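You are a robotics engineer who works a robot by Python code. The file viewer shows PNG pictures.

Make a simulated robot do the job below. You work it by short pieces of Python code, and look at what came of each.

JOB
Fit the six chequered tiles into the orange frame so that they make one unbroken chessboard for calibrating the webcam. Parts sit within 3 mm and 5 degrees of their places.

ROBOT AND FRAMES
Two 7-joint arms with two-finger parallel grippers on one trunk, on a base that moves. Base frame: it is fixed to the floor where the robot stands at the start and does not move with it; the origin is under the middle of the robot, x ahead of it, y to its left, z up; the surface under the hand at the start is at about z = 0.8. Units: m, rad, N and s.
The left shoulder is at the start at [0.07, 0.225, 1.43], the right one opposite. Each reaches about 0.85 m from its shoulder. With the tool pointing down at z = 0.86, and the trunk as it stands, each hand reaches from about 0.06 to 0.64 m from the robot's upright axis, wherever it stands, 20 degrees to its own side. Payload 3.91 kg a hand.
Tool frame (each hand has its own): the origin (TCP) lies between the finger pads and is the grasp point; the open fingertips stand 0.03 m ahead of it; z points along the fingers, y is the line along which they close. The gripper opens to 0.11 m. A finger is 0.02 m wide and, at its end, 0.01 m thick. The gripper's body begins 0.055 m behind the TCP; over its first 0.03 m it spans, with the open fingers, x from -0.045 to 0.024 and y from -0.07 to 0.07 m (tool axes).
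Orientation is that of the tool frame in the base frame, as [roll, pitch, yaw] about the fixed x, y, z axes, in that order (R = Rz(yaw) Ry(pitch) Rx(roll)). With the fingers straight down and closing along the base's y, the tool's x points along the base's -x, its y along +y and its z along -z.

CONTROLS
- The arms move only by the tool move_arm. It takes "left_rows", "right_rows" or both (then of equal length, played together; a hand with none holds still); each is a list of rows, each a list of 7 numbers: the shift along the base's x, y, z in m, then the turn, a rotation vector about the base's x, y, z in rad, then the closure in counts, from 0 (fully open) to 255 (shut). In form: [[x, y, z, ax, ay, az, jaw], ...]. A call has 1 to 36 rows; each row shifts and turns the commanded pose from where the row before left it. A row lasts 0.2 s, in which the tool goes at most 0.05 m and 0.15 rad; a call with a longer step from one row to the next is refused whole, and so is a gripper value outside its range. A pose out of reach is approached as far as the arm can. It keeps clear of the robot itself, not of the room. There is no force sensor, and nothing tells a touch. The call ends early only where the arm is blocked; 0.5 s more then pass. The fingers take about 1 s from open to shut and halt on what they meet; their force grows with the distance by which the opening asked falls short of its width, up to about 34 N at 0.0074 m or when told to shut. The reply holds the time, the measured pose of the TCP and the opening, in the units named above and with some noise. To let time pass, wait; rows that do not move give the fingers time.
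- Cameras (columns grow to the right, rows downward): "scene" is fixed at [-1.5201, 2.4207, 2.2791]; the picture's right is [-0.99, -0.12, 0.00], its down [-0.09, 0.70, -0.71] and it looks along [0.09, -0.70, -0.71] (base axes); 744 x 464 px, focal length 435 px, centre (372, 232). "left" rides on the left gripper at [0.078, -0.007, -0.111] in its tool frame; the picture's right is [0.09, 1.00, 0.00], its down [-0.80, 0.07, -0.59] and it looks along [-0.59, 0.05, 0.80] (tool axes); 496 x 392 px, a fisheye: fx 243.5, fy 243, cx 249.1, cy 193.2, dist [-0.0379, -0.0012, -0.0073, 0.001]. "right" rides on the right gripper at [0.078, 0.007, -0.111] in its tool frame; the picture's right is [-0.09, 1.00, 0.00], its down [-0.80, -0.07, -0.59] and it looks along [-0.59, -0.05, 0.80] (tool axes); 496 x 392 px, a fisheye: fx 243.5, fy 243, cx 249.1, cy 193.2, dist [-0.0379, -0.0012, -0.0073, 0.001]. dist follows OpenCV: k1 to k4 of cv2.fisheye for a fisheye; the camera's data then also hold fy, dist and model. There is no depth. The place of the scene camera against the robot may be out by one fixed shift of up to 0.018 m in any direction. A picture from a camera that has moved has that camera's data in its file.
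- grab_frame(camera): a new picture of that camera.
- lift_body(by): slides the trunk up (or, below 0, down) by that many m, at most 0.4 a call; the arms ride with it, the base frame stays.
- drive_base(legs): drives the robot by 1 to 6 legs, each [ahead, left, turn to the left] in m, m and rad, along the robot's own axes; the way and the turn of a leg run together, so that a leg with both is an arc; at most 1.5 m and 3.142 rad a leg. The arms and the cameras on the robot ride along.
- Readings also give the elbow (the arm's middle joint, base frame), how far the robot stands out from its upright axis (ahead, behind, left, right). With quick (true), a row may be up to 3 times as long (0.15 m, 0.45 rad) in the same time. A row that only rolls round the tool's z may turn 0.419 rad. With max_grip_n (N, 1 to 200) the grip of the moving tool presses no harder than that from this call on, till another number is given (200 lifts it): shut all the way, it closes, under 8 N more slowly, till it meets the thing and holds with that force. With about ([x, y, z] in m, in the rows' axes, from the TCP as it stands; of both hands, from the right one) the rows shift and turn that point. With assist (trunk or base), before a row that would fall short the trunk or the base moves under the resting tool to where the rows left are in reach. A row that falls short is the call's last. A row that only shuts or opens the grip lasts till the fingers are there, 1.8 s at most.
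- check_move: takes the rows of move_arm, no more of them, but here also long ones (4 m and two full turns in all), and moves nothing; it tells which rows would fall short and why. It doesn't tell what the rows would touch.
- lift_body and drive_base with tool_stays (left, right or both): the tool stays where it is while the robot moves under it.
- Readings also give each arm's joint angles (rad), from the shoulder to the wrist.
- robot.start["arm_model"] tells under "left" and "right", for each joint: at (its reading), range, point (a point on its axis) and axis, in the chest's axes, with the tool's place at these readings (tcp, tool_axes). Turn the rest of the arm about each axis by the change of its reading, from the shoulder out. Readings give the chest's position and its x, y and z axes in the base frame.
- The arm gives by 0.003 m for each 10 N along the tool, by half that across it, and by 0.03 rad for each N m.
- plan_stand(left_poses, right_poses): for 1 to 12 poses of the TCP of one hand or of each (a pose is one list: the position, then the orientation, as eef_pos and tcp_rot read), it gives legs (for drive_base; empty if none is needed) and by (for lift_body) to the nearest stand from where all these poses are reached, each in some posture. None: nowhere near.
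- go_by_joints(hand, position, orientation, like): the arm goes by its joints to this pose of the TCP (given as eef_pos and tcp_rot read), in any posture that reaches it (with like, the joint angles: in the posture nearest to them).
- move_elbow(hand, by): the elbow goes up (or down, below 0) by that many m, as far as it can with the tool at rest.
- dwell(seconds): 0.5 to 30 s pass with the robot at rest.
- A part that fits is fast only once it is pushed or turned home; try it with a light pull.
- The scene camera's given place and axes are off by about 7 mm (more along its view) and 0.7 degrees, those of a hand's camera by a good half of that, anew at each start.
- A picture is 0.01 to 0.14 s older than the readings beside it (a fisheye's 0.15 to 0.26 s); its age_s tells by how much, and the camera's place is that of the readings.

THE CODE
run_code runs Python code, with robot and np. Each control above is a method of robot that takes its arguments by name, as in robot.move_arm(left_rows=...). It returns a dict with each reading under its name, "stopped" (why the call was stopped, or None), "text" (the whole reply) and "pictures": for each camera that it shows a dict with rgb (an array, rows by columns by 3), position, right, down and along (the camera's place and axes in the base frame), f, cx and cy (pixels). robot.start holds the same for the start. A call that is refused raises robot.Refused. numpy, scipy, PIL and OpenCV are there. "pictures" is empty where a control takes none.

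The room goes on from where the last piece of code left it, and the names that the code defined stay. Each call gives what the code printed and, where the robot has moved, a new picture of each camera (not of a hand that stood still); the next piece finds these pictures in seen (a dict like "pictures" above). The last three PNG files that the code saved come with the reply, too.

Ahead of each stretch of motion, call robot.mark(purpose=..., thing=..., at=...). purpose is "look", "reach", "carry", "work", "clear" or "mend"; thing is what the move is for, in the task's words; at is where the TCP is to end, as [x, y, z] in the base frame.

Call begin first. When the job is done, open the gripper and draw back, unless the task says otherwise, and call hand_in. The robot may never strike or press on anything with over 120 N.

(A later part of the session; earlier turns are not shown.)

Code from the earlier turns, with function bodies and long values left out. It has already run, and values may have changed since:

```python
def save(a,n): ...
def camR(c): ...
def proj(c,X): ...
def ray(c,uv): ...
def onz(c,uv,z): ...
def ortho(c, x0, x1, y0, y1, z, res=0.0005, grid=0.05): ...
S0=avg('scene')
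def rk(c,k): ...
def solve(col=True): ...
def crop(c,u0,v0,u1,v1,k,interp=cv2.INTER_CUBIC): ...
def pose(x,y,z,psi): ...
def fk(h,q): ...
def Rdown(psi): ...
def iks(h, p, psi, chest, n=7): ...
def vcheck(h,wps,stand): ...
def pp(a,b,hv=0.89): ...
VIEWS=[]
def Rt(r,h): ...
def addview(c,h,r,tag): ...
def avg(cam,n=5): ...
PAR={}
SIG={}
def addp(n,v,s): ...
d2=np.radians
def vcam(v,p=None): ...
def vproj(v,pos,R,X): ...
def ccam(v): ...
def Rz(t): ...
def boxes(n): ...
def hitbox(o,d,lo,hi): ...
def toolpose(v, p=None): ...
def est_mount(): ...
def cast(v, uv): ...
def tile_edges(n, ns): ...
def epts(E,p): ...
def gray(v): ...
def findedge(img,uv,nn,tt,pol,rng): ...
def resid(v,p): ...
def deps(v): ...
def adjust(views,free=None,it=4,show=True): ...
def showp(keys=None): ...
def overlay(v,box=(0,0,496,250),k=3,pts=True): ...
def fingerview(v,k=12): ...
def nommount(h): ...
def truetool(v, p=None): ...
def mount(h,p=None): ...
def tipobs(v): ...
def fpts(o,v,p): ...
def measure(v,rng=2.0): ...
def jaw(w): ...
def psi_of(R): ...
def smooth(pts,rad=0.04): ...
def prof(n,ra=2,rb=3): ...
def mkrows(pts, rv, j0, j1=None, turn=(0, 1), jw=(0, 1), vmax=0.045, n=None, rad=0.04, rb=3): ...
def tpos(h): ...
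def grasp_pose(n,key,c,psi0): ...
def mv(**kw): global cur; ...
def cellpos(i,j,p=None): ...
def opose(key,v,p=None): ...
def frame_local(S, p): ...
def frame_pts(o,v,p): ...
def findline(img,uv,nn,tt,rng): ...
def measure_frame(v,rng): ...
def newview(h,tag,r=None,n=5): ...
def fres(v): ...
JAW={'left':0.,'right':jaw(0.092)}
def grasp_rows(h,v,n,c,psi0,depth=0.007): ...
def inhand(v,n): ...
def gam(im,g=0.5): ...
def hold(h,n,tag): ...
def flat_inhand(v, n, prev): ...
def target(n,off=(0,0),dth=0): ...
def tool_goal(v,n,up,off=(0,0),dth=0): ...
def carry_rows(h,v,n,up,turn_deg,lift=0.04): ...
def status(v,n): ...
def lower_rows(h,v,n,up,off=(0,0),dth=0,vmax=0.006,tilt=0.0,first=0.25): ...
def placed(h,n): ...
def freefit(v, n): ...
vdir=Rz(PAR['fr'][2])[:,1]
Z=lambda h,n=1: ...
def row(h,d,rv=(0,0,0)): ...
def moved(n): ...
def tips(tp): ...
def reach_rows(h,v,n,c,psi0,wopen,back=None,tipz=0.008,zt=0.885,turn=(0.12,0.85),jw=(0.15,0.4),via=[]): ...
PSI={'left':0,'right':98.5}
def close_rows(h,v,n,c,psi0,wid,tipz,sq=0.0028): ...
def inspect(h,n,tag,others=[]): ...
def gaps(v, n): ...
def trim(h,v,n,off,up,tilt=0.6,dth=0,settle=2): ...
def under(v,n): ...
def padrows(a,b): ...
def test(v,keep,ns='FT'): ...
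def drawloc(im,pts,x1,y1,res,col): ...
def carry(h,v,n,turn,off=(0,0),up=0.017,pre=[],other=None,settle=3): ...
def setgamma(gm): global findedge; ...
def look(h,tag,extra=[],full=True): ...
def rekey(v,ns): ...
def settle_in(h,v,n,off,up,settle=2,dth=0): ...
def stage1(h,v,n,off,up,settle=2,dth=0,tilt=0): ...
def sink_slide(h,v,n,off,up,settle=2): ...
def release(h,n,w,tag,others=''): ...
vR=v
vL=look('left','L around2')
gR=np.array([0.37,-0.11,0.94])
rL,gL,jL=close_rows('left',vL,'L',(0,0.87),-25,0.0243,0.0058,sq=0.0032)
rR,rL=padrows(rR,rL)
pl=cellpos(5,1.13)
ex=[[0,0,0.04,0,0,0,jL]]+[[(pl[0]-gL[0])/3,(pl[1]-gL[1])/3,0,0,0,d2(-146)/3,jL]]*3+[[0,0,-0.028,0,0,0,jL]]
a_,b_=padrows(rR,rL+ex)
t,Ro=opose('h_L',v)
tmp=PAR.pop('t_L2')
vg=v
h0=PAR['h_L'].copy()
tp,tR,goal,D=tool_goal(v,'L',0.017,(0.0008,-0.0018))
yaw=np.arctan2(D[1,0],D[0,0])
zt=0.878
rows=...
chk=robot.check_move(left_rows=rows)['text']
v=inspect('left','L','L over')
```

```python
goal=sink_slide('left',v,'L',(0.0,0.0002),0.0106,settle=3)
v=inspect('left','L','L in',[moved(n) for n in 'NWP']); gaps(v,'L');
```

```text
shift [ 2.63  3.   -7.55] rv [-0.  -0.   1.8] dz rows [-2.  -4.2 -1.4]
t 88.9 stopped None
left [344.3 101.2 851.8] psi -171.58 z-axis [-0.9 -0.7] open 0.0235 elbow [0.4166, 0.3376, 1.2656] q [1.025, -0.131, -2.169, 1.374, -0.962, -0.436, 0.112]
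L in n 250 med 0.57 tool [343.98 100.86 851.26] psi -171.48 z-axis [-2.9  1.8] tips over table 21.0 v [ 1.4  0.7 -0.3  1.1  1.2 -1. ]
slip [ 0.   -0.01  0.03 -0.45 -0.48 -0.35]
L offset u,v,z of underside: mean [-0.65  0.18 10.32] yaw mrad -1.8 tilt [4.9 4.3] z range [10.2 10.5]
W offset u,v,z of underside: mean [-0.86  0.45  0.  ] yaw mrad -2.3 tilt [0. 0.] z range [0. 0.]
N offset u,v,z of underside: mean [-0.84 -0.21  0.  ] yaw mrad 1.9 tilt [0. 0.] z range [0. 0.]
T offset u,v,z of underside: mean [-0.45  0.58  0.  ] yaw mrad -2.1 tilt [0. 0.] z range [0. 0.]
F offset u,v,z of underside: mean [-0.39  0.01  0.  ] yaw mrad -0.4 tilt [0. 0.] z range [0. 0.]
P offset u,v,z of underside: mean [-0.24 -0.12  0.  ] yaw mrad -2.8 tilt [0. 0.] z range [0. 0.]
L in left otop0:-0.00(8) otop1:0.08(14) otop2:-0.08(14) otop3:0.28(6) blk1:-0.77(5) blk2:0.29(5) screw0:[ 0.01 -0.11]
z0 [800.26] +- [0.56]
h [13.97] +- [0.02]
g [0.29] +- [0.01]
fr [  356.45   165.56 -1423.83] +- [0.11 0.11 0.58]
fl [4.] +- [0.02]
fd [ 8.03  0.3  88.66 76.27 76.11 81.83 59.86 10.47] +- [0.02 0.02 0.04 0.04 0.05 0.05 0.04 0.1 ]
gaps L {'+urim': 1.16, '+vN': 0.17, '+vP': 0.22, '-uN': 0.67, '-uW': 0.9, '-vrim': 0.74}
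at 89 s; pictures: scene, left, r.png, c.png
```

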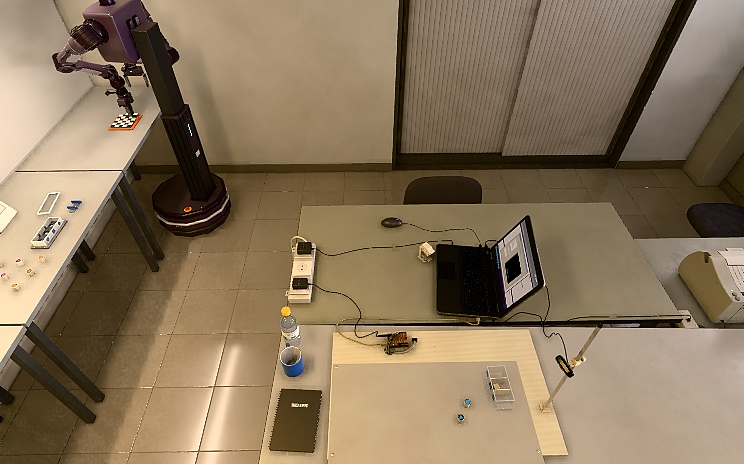

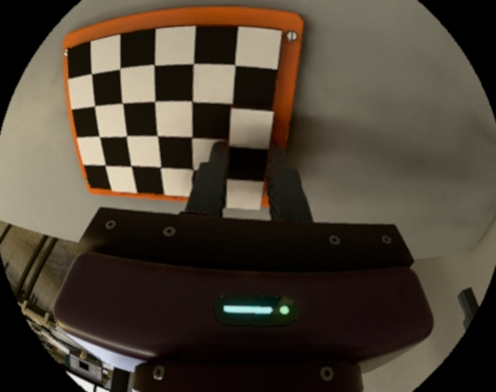

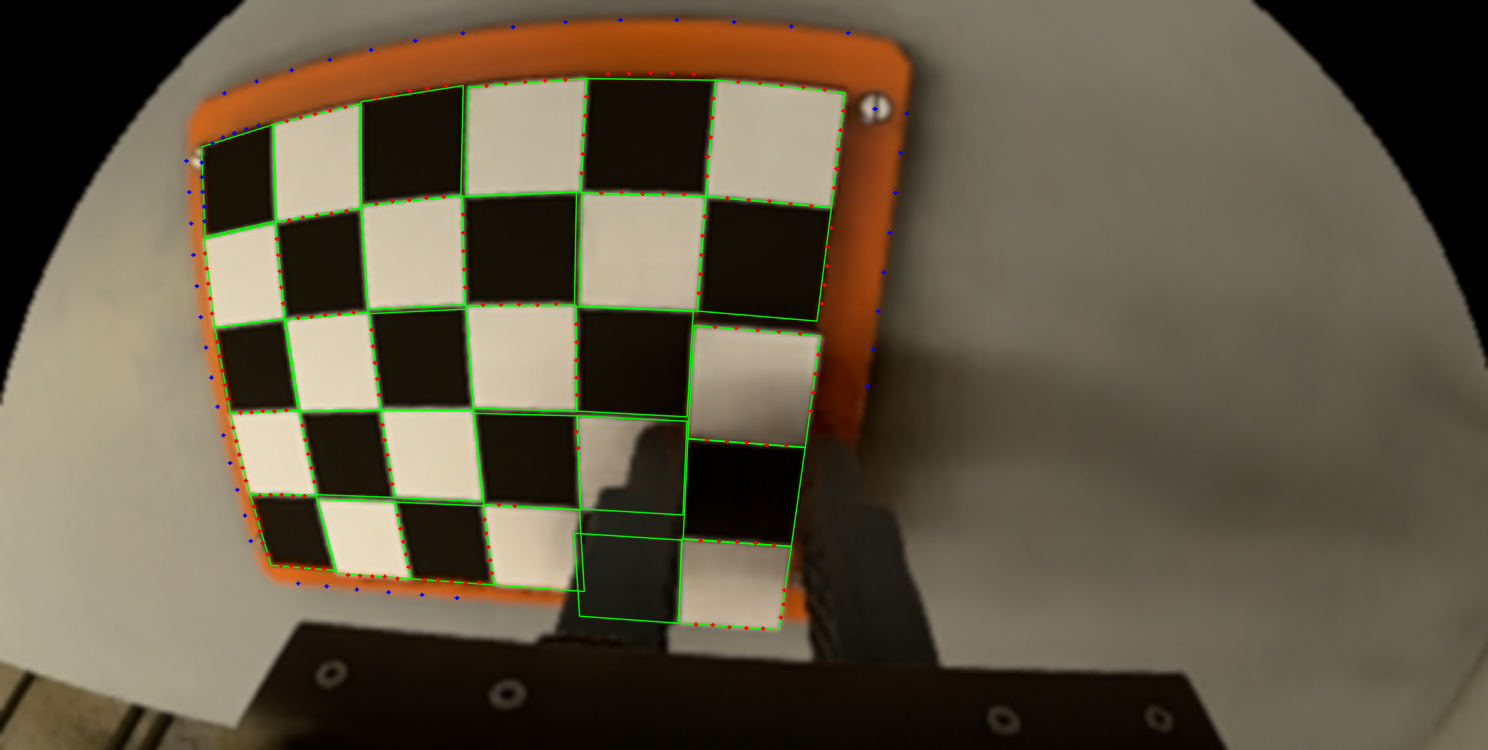

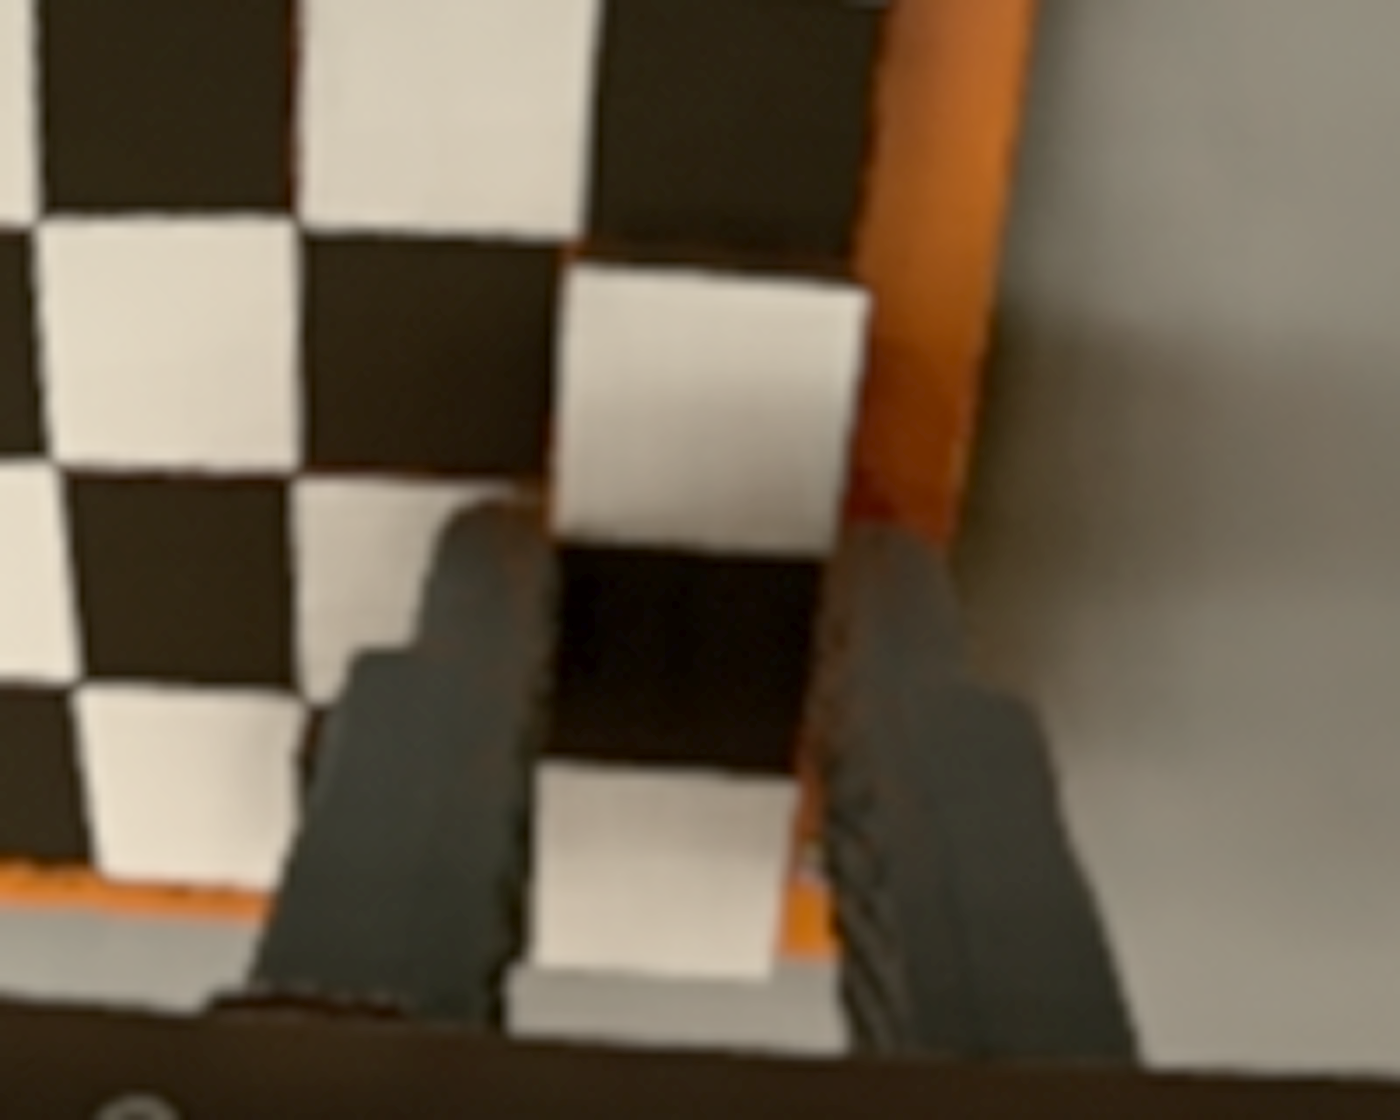

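```python
mv(left_rows=[row('left',vdir*0.0006)]+Z('left',2))
v=inspect('left','L','L in2',[moved(n) for n in 'NWP']); G=gaps(v,'L')
if G['+u','rim']>0.6 and G['-v','rim']>0.6: v=release('left','L',0.040,'L set','NWP')
```

```text
t 89.6 stopped None
left [345.8 102.4 851.9] psi -171.58 z-axis [-0.9 -0.7] open 0.0235 elbow [0.4149, 0.34, 1.2667] q [1.025, -0.127, -2.171, 1.375, -0.958, -0.436, 0.108]
L in2 n 246 med 0.55 tool [344.39 102.04 850.79] psi -171.45 z-axis [-3.6 -0. ] tips over table 20.4 v [ 1.3 -0.9 -0.1  1.2  0.3  0.6]
slip [ 0.01 -0.    0.02  0.3  -0.02 -0.41]
L offset u,v,z of underside: mean [-1.58  0.85  9.85] yaw mrad -1.1 tilt [3.5 5.7] z range [ 9.7 10. ]
W offset u,v,z of underside: mean [-0.99  0.42  0.  ] yaw mrad -2.4 tilt [0. 0.] z range [0. 0.]
N offset u,v,z of underside: mean [-1.02  0.29  0.  ] yaw mrad 1.2 tilt [0. 0.] z range [0. 0.]
T offset u,v,z of underside: mean [-0.49  0.52  0.  ] yaw mrad -2.4 tilt [0. 0.] z range [0. 0.]
F offset u,v,z of underside: mean [-0.44 -0.03  0.  ] yaw mrad -0.6 tilt [0. 0.] z range [0. 0.]
P offset u,v,z of underside: mean [-0.31  0.24  0.  ] yaw mrad 0.9 tilt [0. 0.] z range [0. 0.]
L in2 left otop0:-0.02(8) otop1:0.03(14) otop2:-0.03(14) otop3:0.21(6) blk1:-0.69(5) blk2:0.37(5) screw0:[ 0.05 -0.12]
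z0 [800.37] +- [0.56]
h [13.97] +- [0.02]
g [0.29] +- [0.01]
fr [  356.41   165.59 -1423.9 ] +- [0.11 0.11 0.58]
fl [4.] +- [0.02]
fd [ 8.03  0.3  88.69 76.28 76.13 81.84 59.86 10.46] +- [0.02 0.02 0.04 0.04 0.05 0.04 0.04 0.09]
gaps L {'+urim': 2.12, '+vN': 0.01, '+vP': -0.02, '-uN': -0.05, '-uW': 0.05, '-vrim': 1.41}
t 90.8 stopped None
left [345.6 102.4 852.4] psi -171.58 z-axis [-3.2  1.1] open 0.0401 elbow [0.4149, 0.34, 1.2667] q [1.025, -0.127, -2.169, 1.375, -0.962, -0.435, 0.11]
L set n 249 med 0.60 tool [344.03 102.12 851.39] psi -171.48 z-axis [-4.4  0.1] tips over table 20.9 v [ 1.1 -0.7  0.1  0.3  0.2  0. ]
free: L offset u,v,z of underside: mean [-1.55 -0.32 -1.18] yaw mrad -4.7 tilt [16.6 17.7] z range [-1.8 -0.5]
W offset u,v,z of underside: mean [-1.06  0.4   0.  ] yaw mrad -0.2 tilt [0. 0.] z range [0. 0.]
L offset u,v,z of underside: mean [-1.42  0.59  0.  ] yaw mrad 0.8 tilt [0. 0.] z range [0. 0.]
N offset u,v,z of underside: mean [-1.04  0.09  0.  ] yaw mrad -1.1 tilt [0. 0.] z range [0. 0.]
T offset u,v,z of underside: mean [-0.51  0.48  0.  ] yaw mrad -2.8 tilt [0. 0.] z range [0. 0.]
F offset u,v,z of underside: mean [-0.47 -0.05  0.  ] yaw mrad -0.5 tilt [0. 0.] z range [0. 0.]
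P offset u,v,z of underside: mean [-0.32  0.16  0.  ] yaw mrad 0.4 tilt [0. 0.] z range [0. 0.]
gaps L {'+urim': 1.98, '+vN': 0.02, '+vP': 0.14, '-uN': 0.15, '-uW': 0.18, '-vrim': 1.15}
L set left otop0:-0.10(8) otop1:0.06(14) otop2:-0.05(14) otop3:0.27(8) blk1:-0.75(5) blk2:0.36(5) screw0:[ 0.06 -0.25]
at 91 s; pictures: scene, left, r.png, c.png
```

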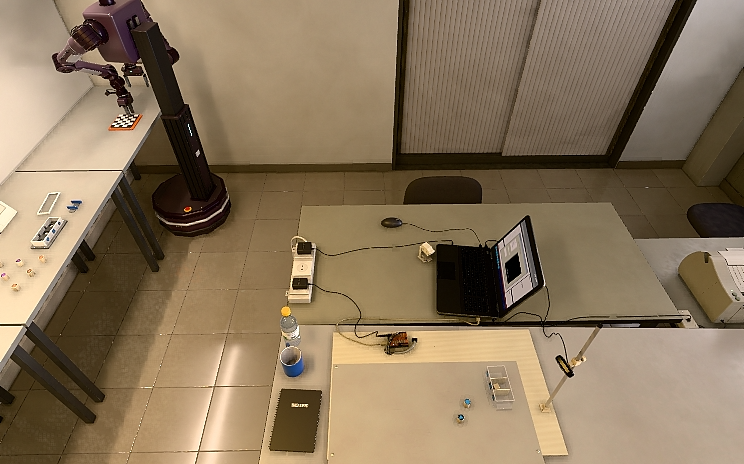

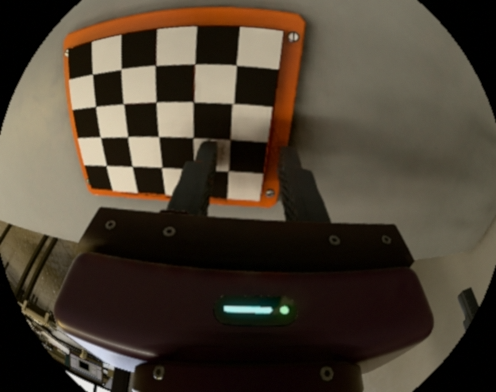

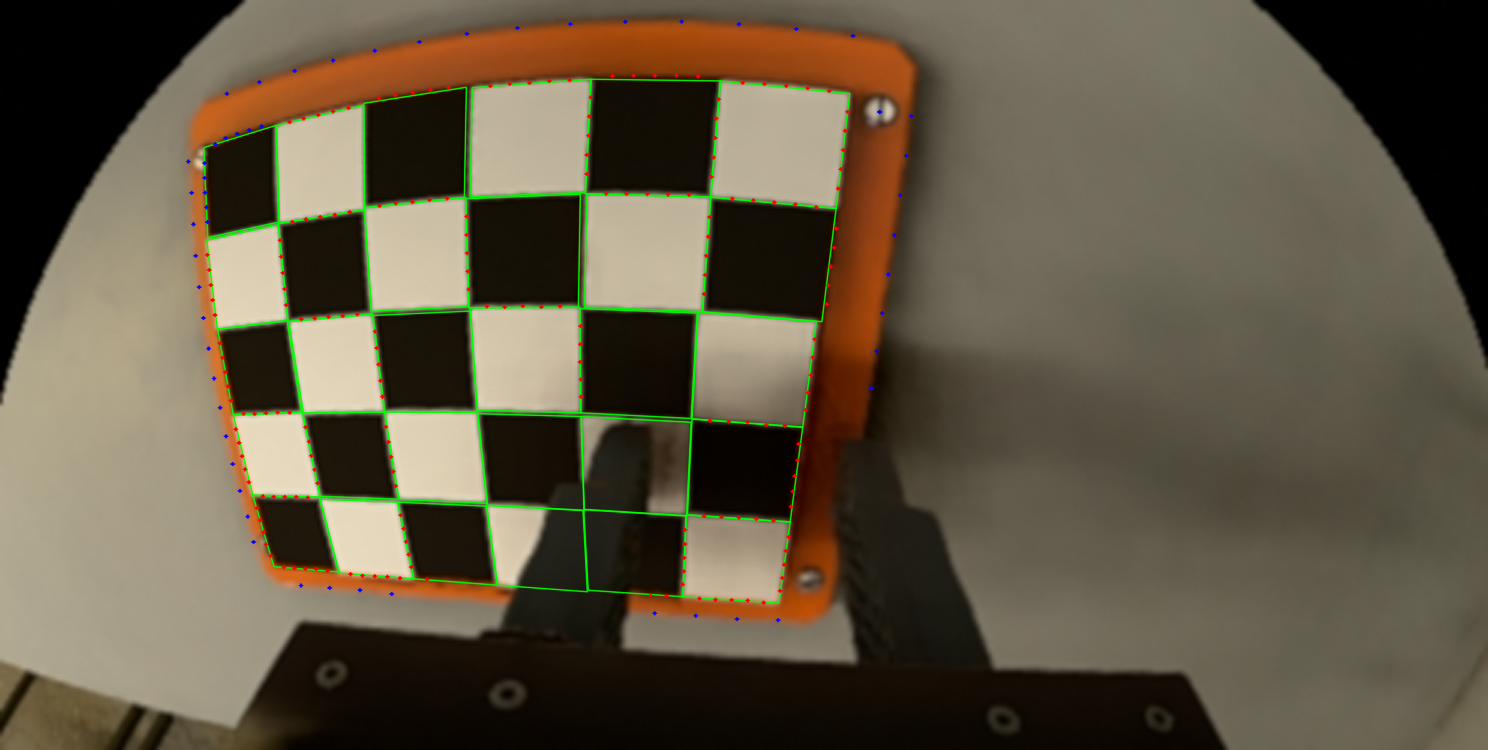

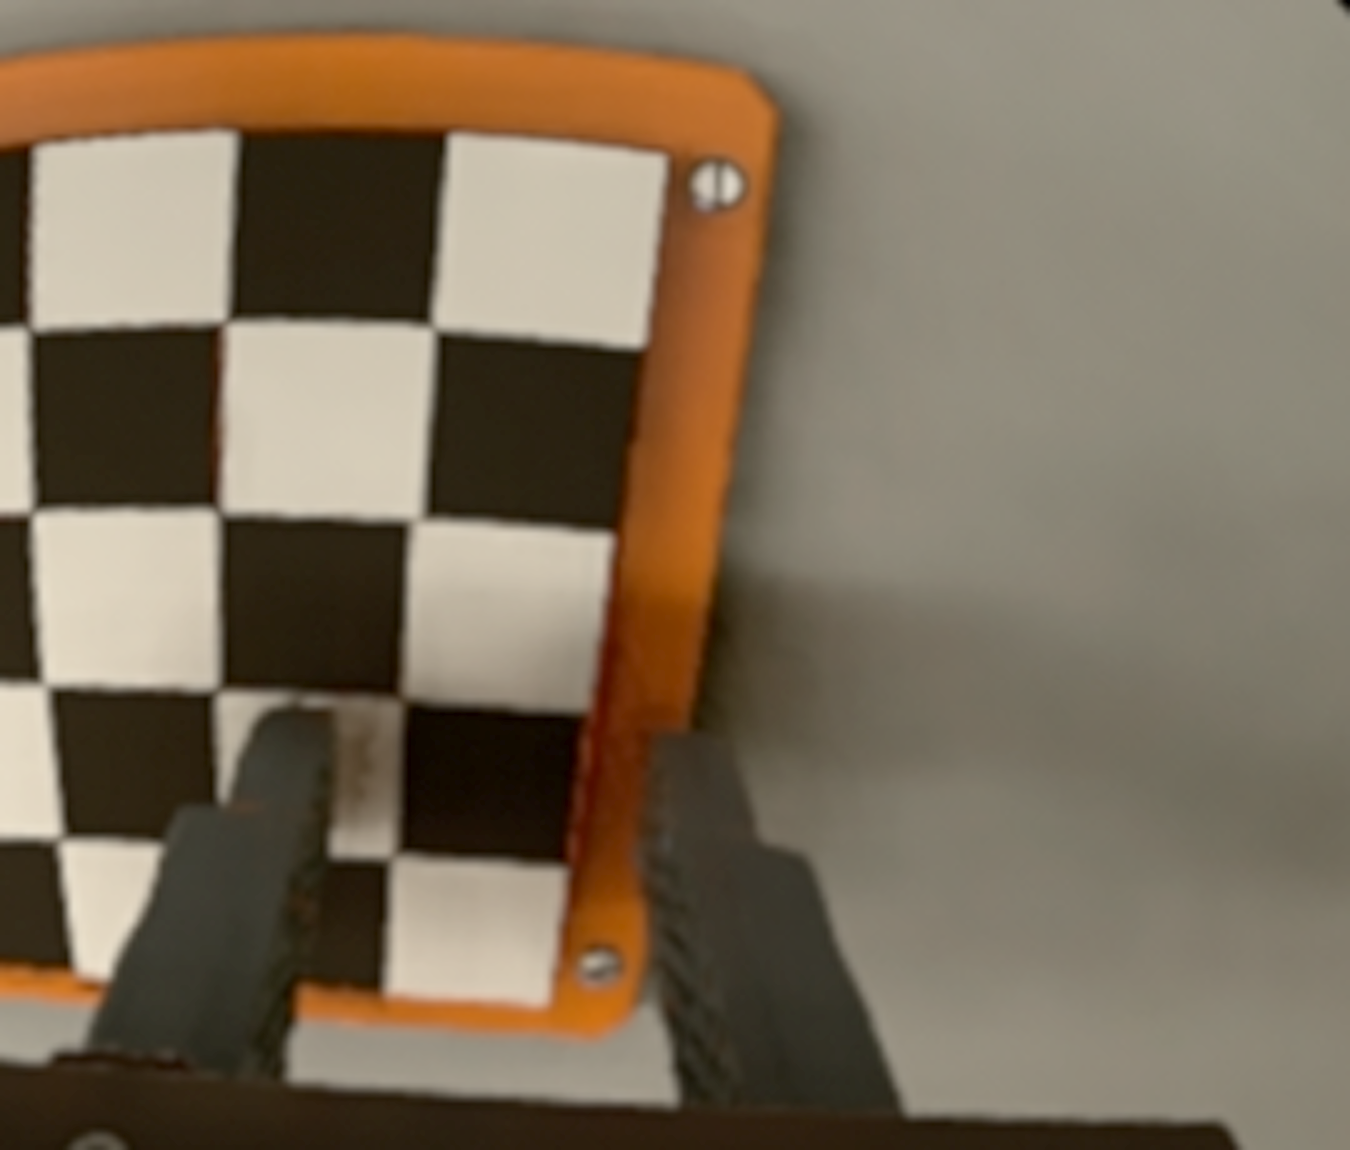

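```python
tp,tR=truetool(v); gL=np.array([0.36,0.19,0.955])
rows=mkrows([tp,tp+[0,0,0.05],gL],[0,0,0],JAW['left'],0,jw=(0.15,0.7),rad=0.04,vmax=0.03,rb=4)+[[0,0,0,0,0,0,0]]*2
chk=robot.check_move(left_rows=rows)['text']; print(chk); assert 'every' in chk
robot.mark(purpose='clear',thing='finished chessboard in the orange frame',at=[float(x) for x in gL])
mv(left_rows=rows); JAW['left']=0
v=look('left','final',[moved(n) for n in 'FTWPNL'])
for n in 'FTWPNL': status(v,n)
for n in 'FTWPNL': freefit(v,n)
fres(v)
save(ortho(ccam(v),0.25,0.465,0.05,0.28,PAR['z0'][0]+0.018,0.00022,0),'c.png'); save(crop(v,130,20,380,190,5),'d.png')
save(np.hstack([crop(S0,0,60,200,300,3),crop(avg('scene'),0,60,200,300,3)]),'s.png')
```

```text
every row is in reach
t 92.9 stopped None
left [360.9 190.9 954. ] psi -171.58 z-axis [-2.9 -1. ] open 0.1099 elbow [0.449, 0.4407, 1.3325] q [1.262, 0.216, -2.063, 1.901, -1.126, -0.461, 0.23]
final n 231 med 0.50 tool [360.5  189.83 954.84] psi -171.47 z-axis [-5.4 -1.8] tips over table 124.5 v [-0.5  0.1  0.6 -0.6  1.2  0.5]
F offset u,v,z of underside: mean [-0.57 -0.06  0.  ] yaw mrad 0.4 tilt [0. 0.] z range [0. 0.]
T offset u,v,z of underside: mean [-0.38  0.35  0.  ] yaw mrad -1.5 tilt [0. 0.] z range [0. 0.]
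W offset u,v,z of underside: mean [-0.95  0.38  0.  ] yaw mrad -2.4 tilt [0. 0.] z range [0. 0.]
P offset u,v,z of underside: mean [-0.23  0.28  0.  ] yaw mrad -0.4 tilt [0. 0.] z range [0. 0.]
N offset u,v,z of underside: mean [-0.91  0.13  0.  ] yaw mrad 2.0 tilt [0. 0.] z range [0. 0.]
L offset u,v,z of underside: mean [-1.3  0.6  0. ] yaw mrad -4.6 tilt [0. 0.] z range [0. 0.]
free: F offset u,v,z of underside: mean [-0.29  0.3   1.18] yaw mrad -1.9 tilt [-15.9  -5.8] z range [0.8 1.5]
free: T offset u,v,z of underside: mean [-0.33  0.58  0.32] yaw mrad -3.2 tilt [ -1.6 -10.9] z range [0.  0.6]
free: W offset u,v,z of underside: mean [-0.81  0.06 -0.5 ] yaw mrad -2.3 tilt [-7. 14.] z range [-1.1 -0. ]
free: P offset u,v,z of underside: mean [-0.99  0.56  1.84] yaw mrad -2.9 tilt [17.5  3.5] z range [1.5 2.3]
free: N offset u,v,z of underside: mean [-0.86  0.91  1.21] yaw mrad 13.7 tilt [-18.3 -16.8] z range [0.3 2.1]
free: L offset u,v,z of underside: mean [-0.47 -0.74 -2.45] yaw mrad -15.2 tilt [ 3.1 20.6] z range [-3.1 -2. ]
final left otop0:0.07(10) otop2:-0.07(14) otop3:0.06(14) blk2:0.22(5) screw1:[ 0.04 -0.16]
at 93 s; pictures: scene, left, c.png, d.png, s.png
```

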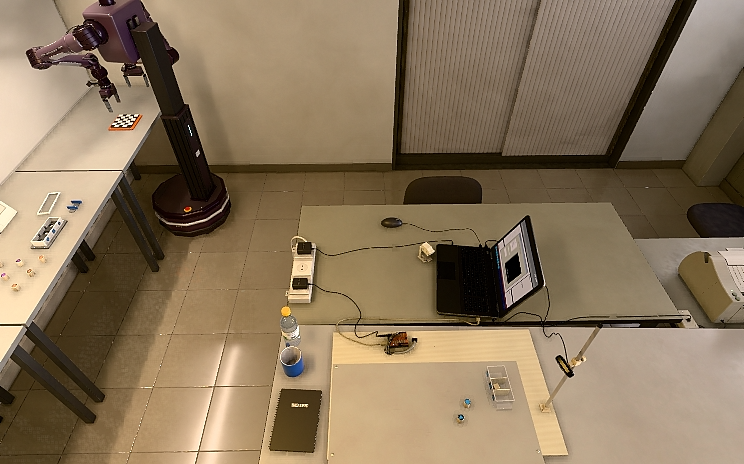

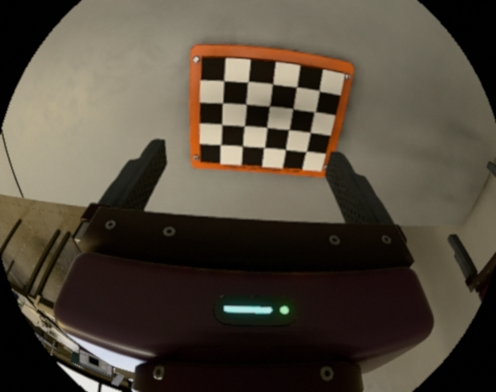

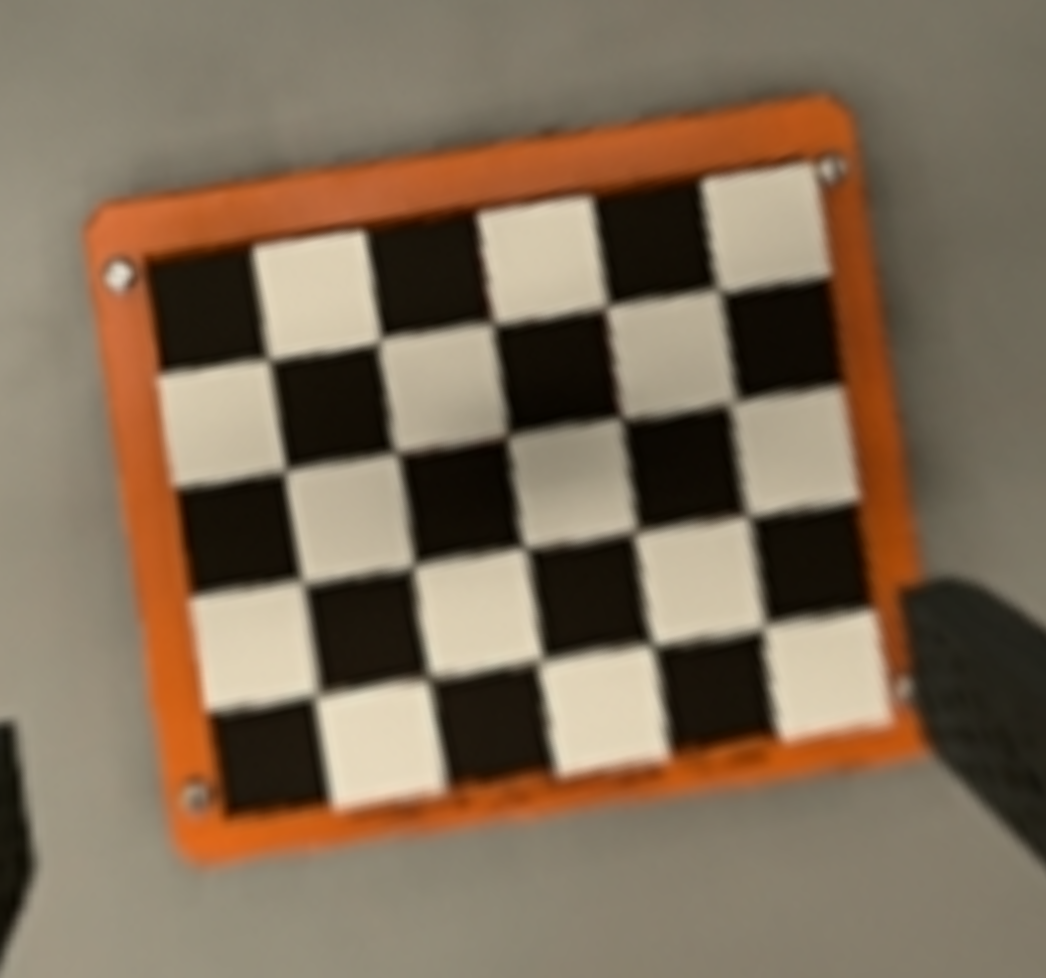

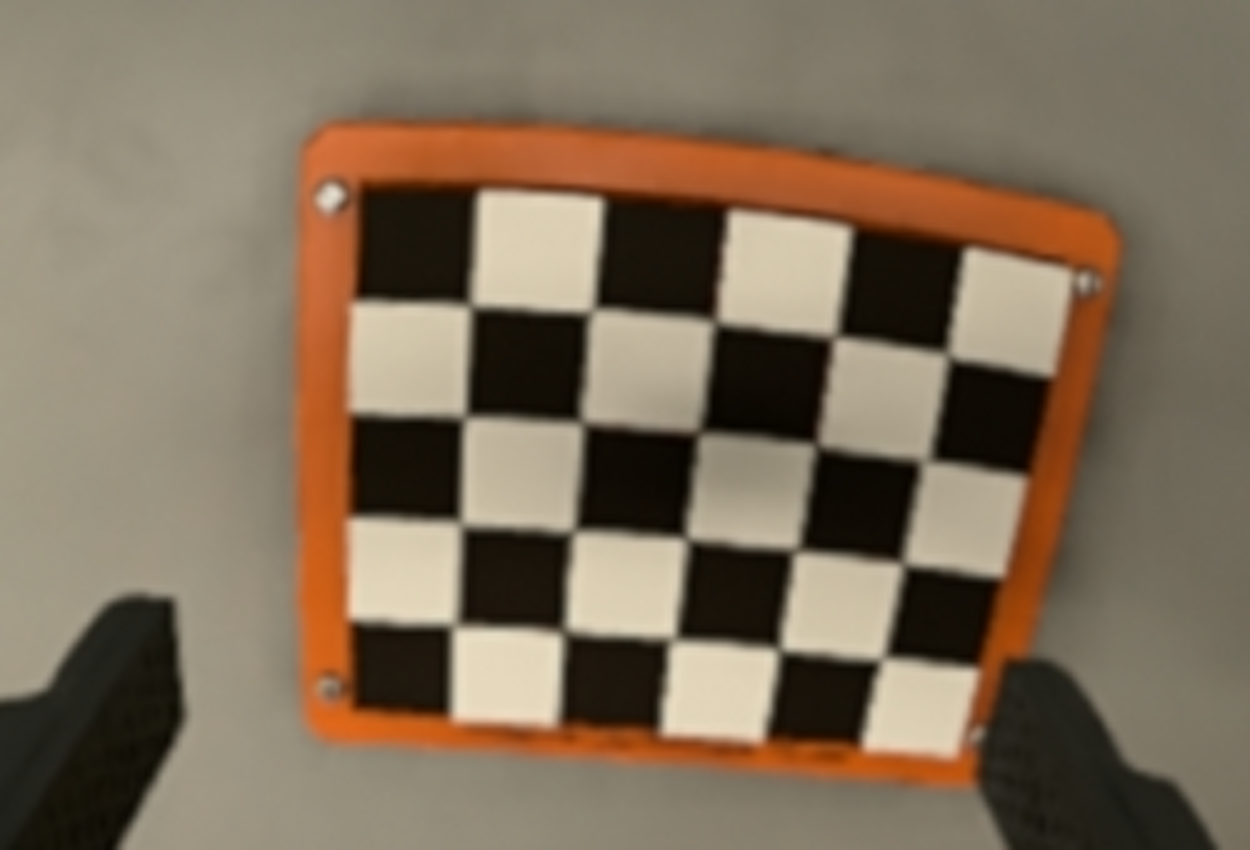

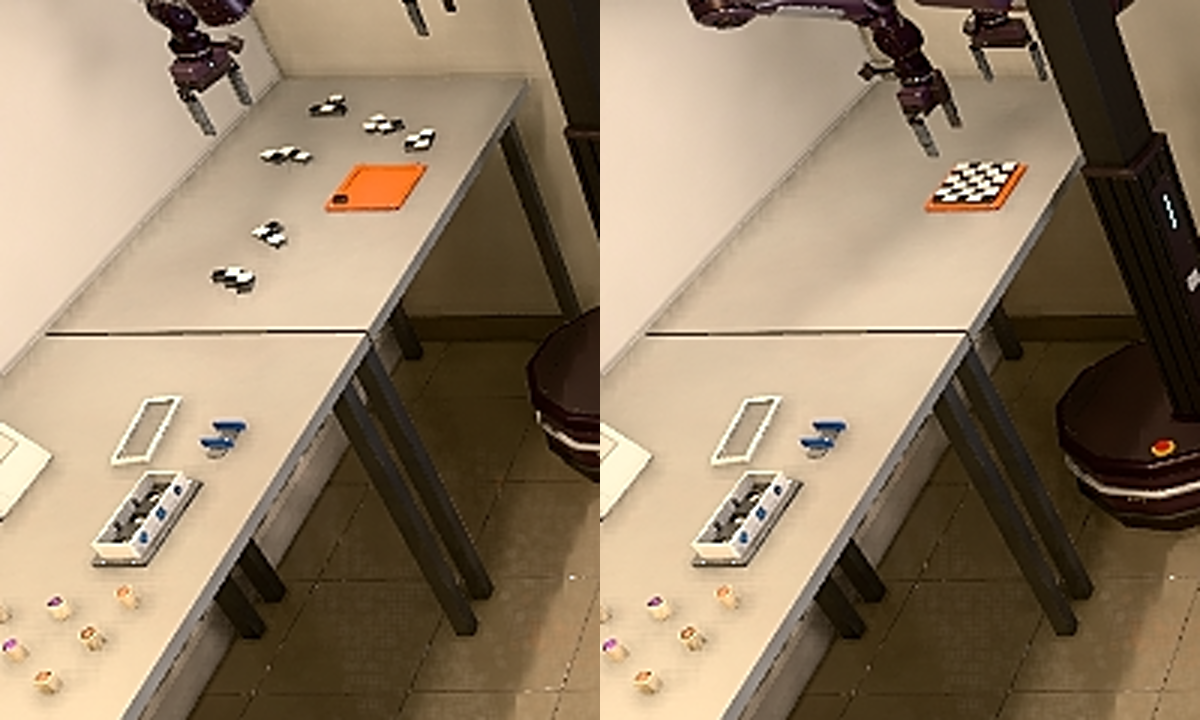

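Request:
hand_in()

```text
Handed in.
```

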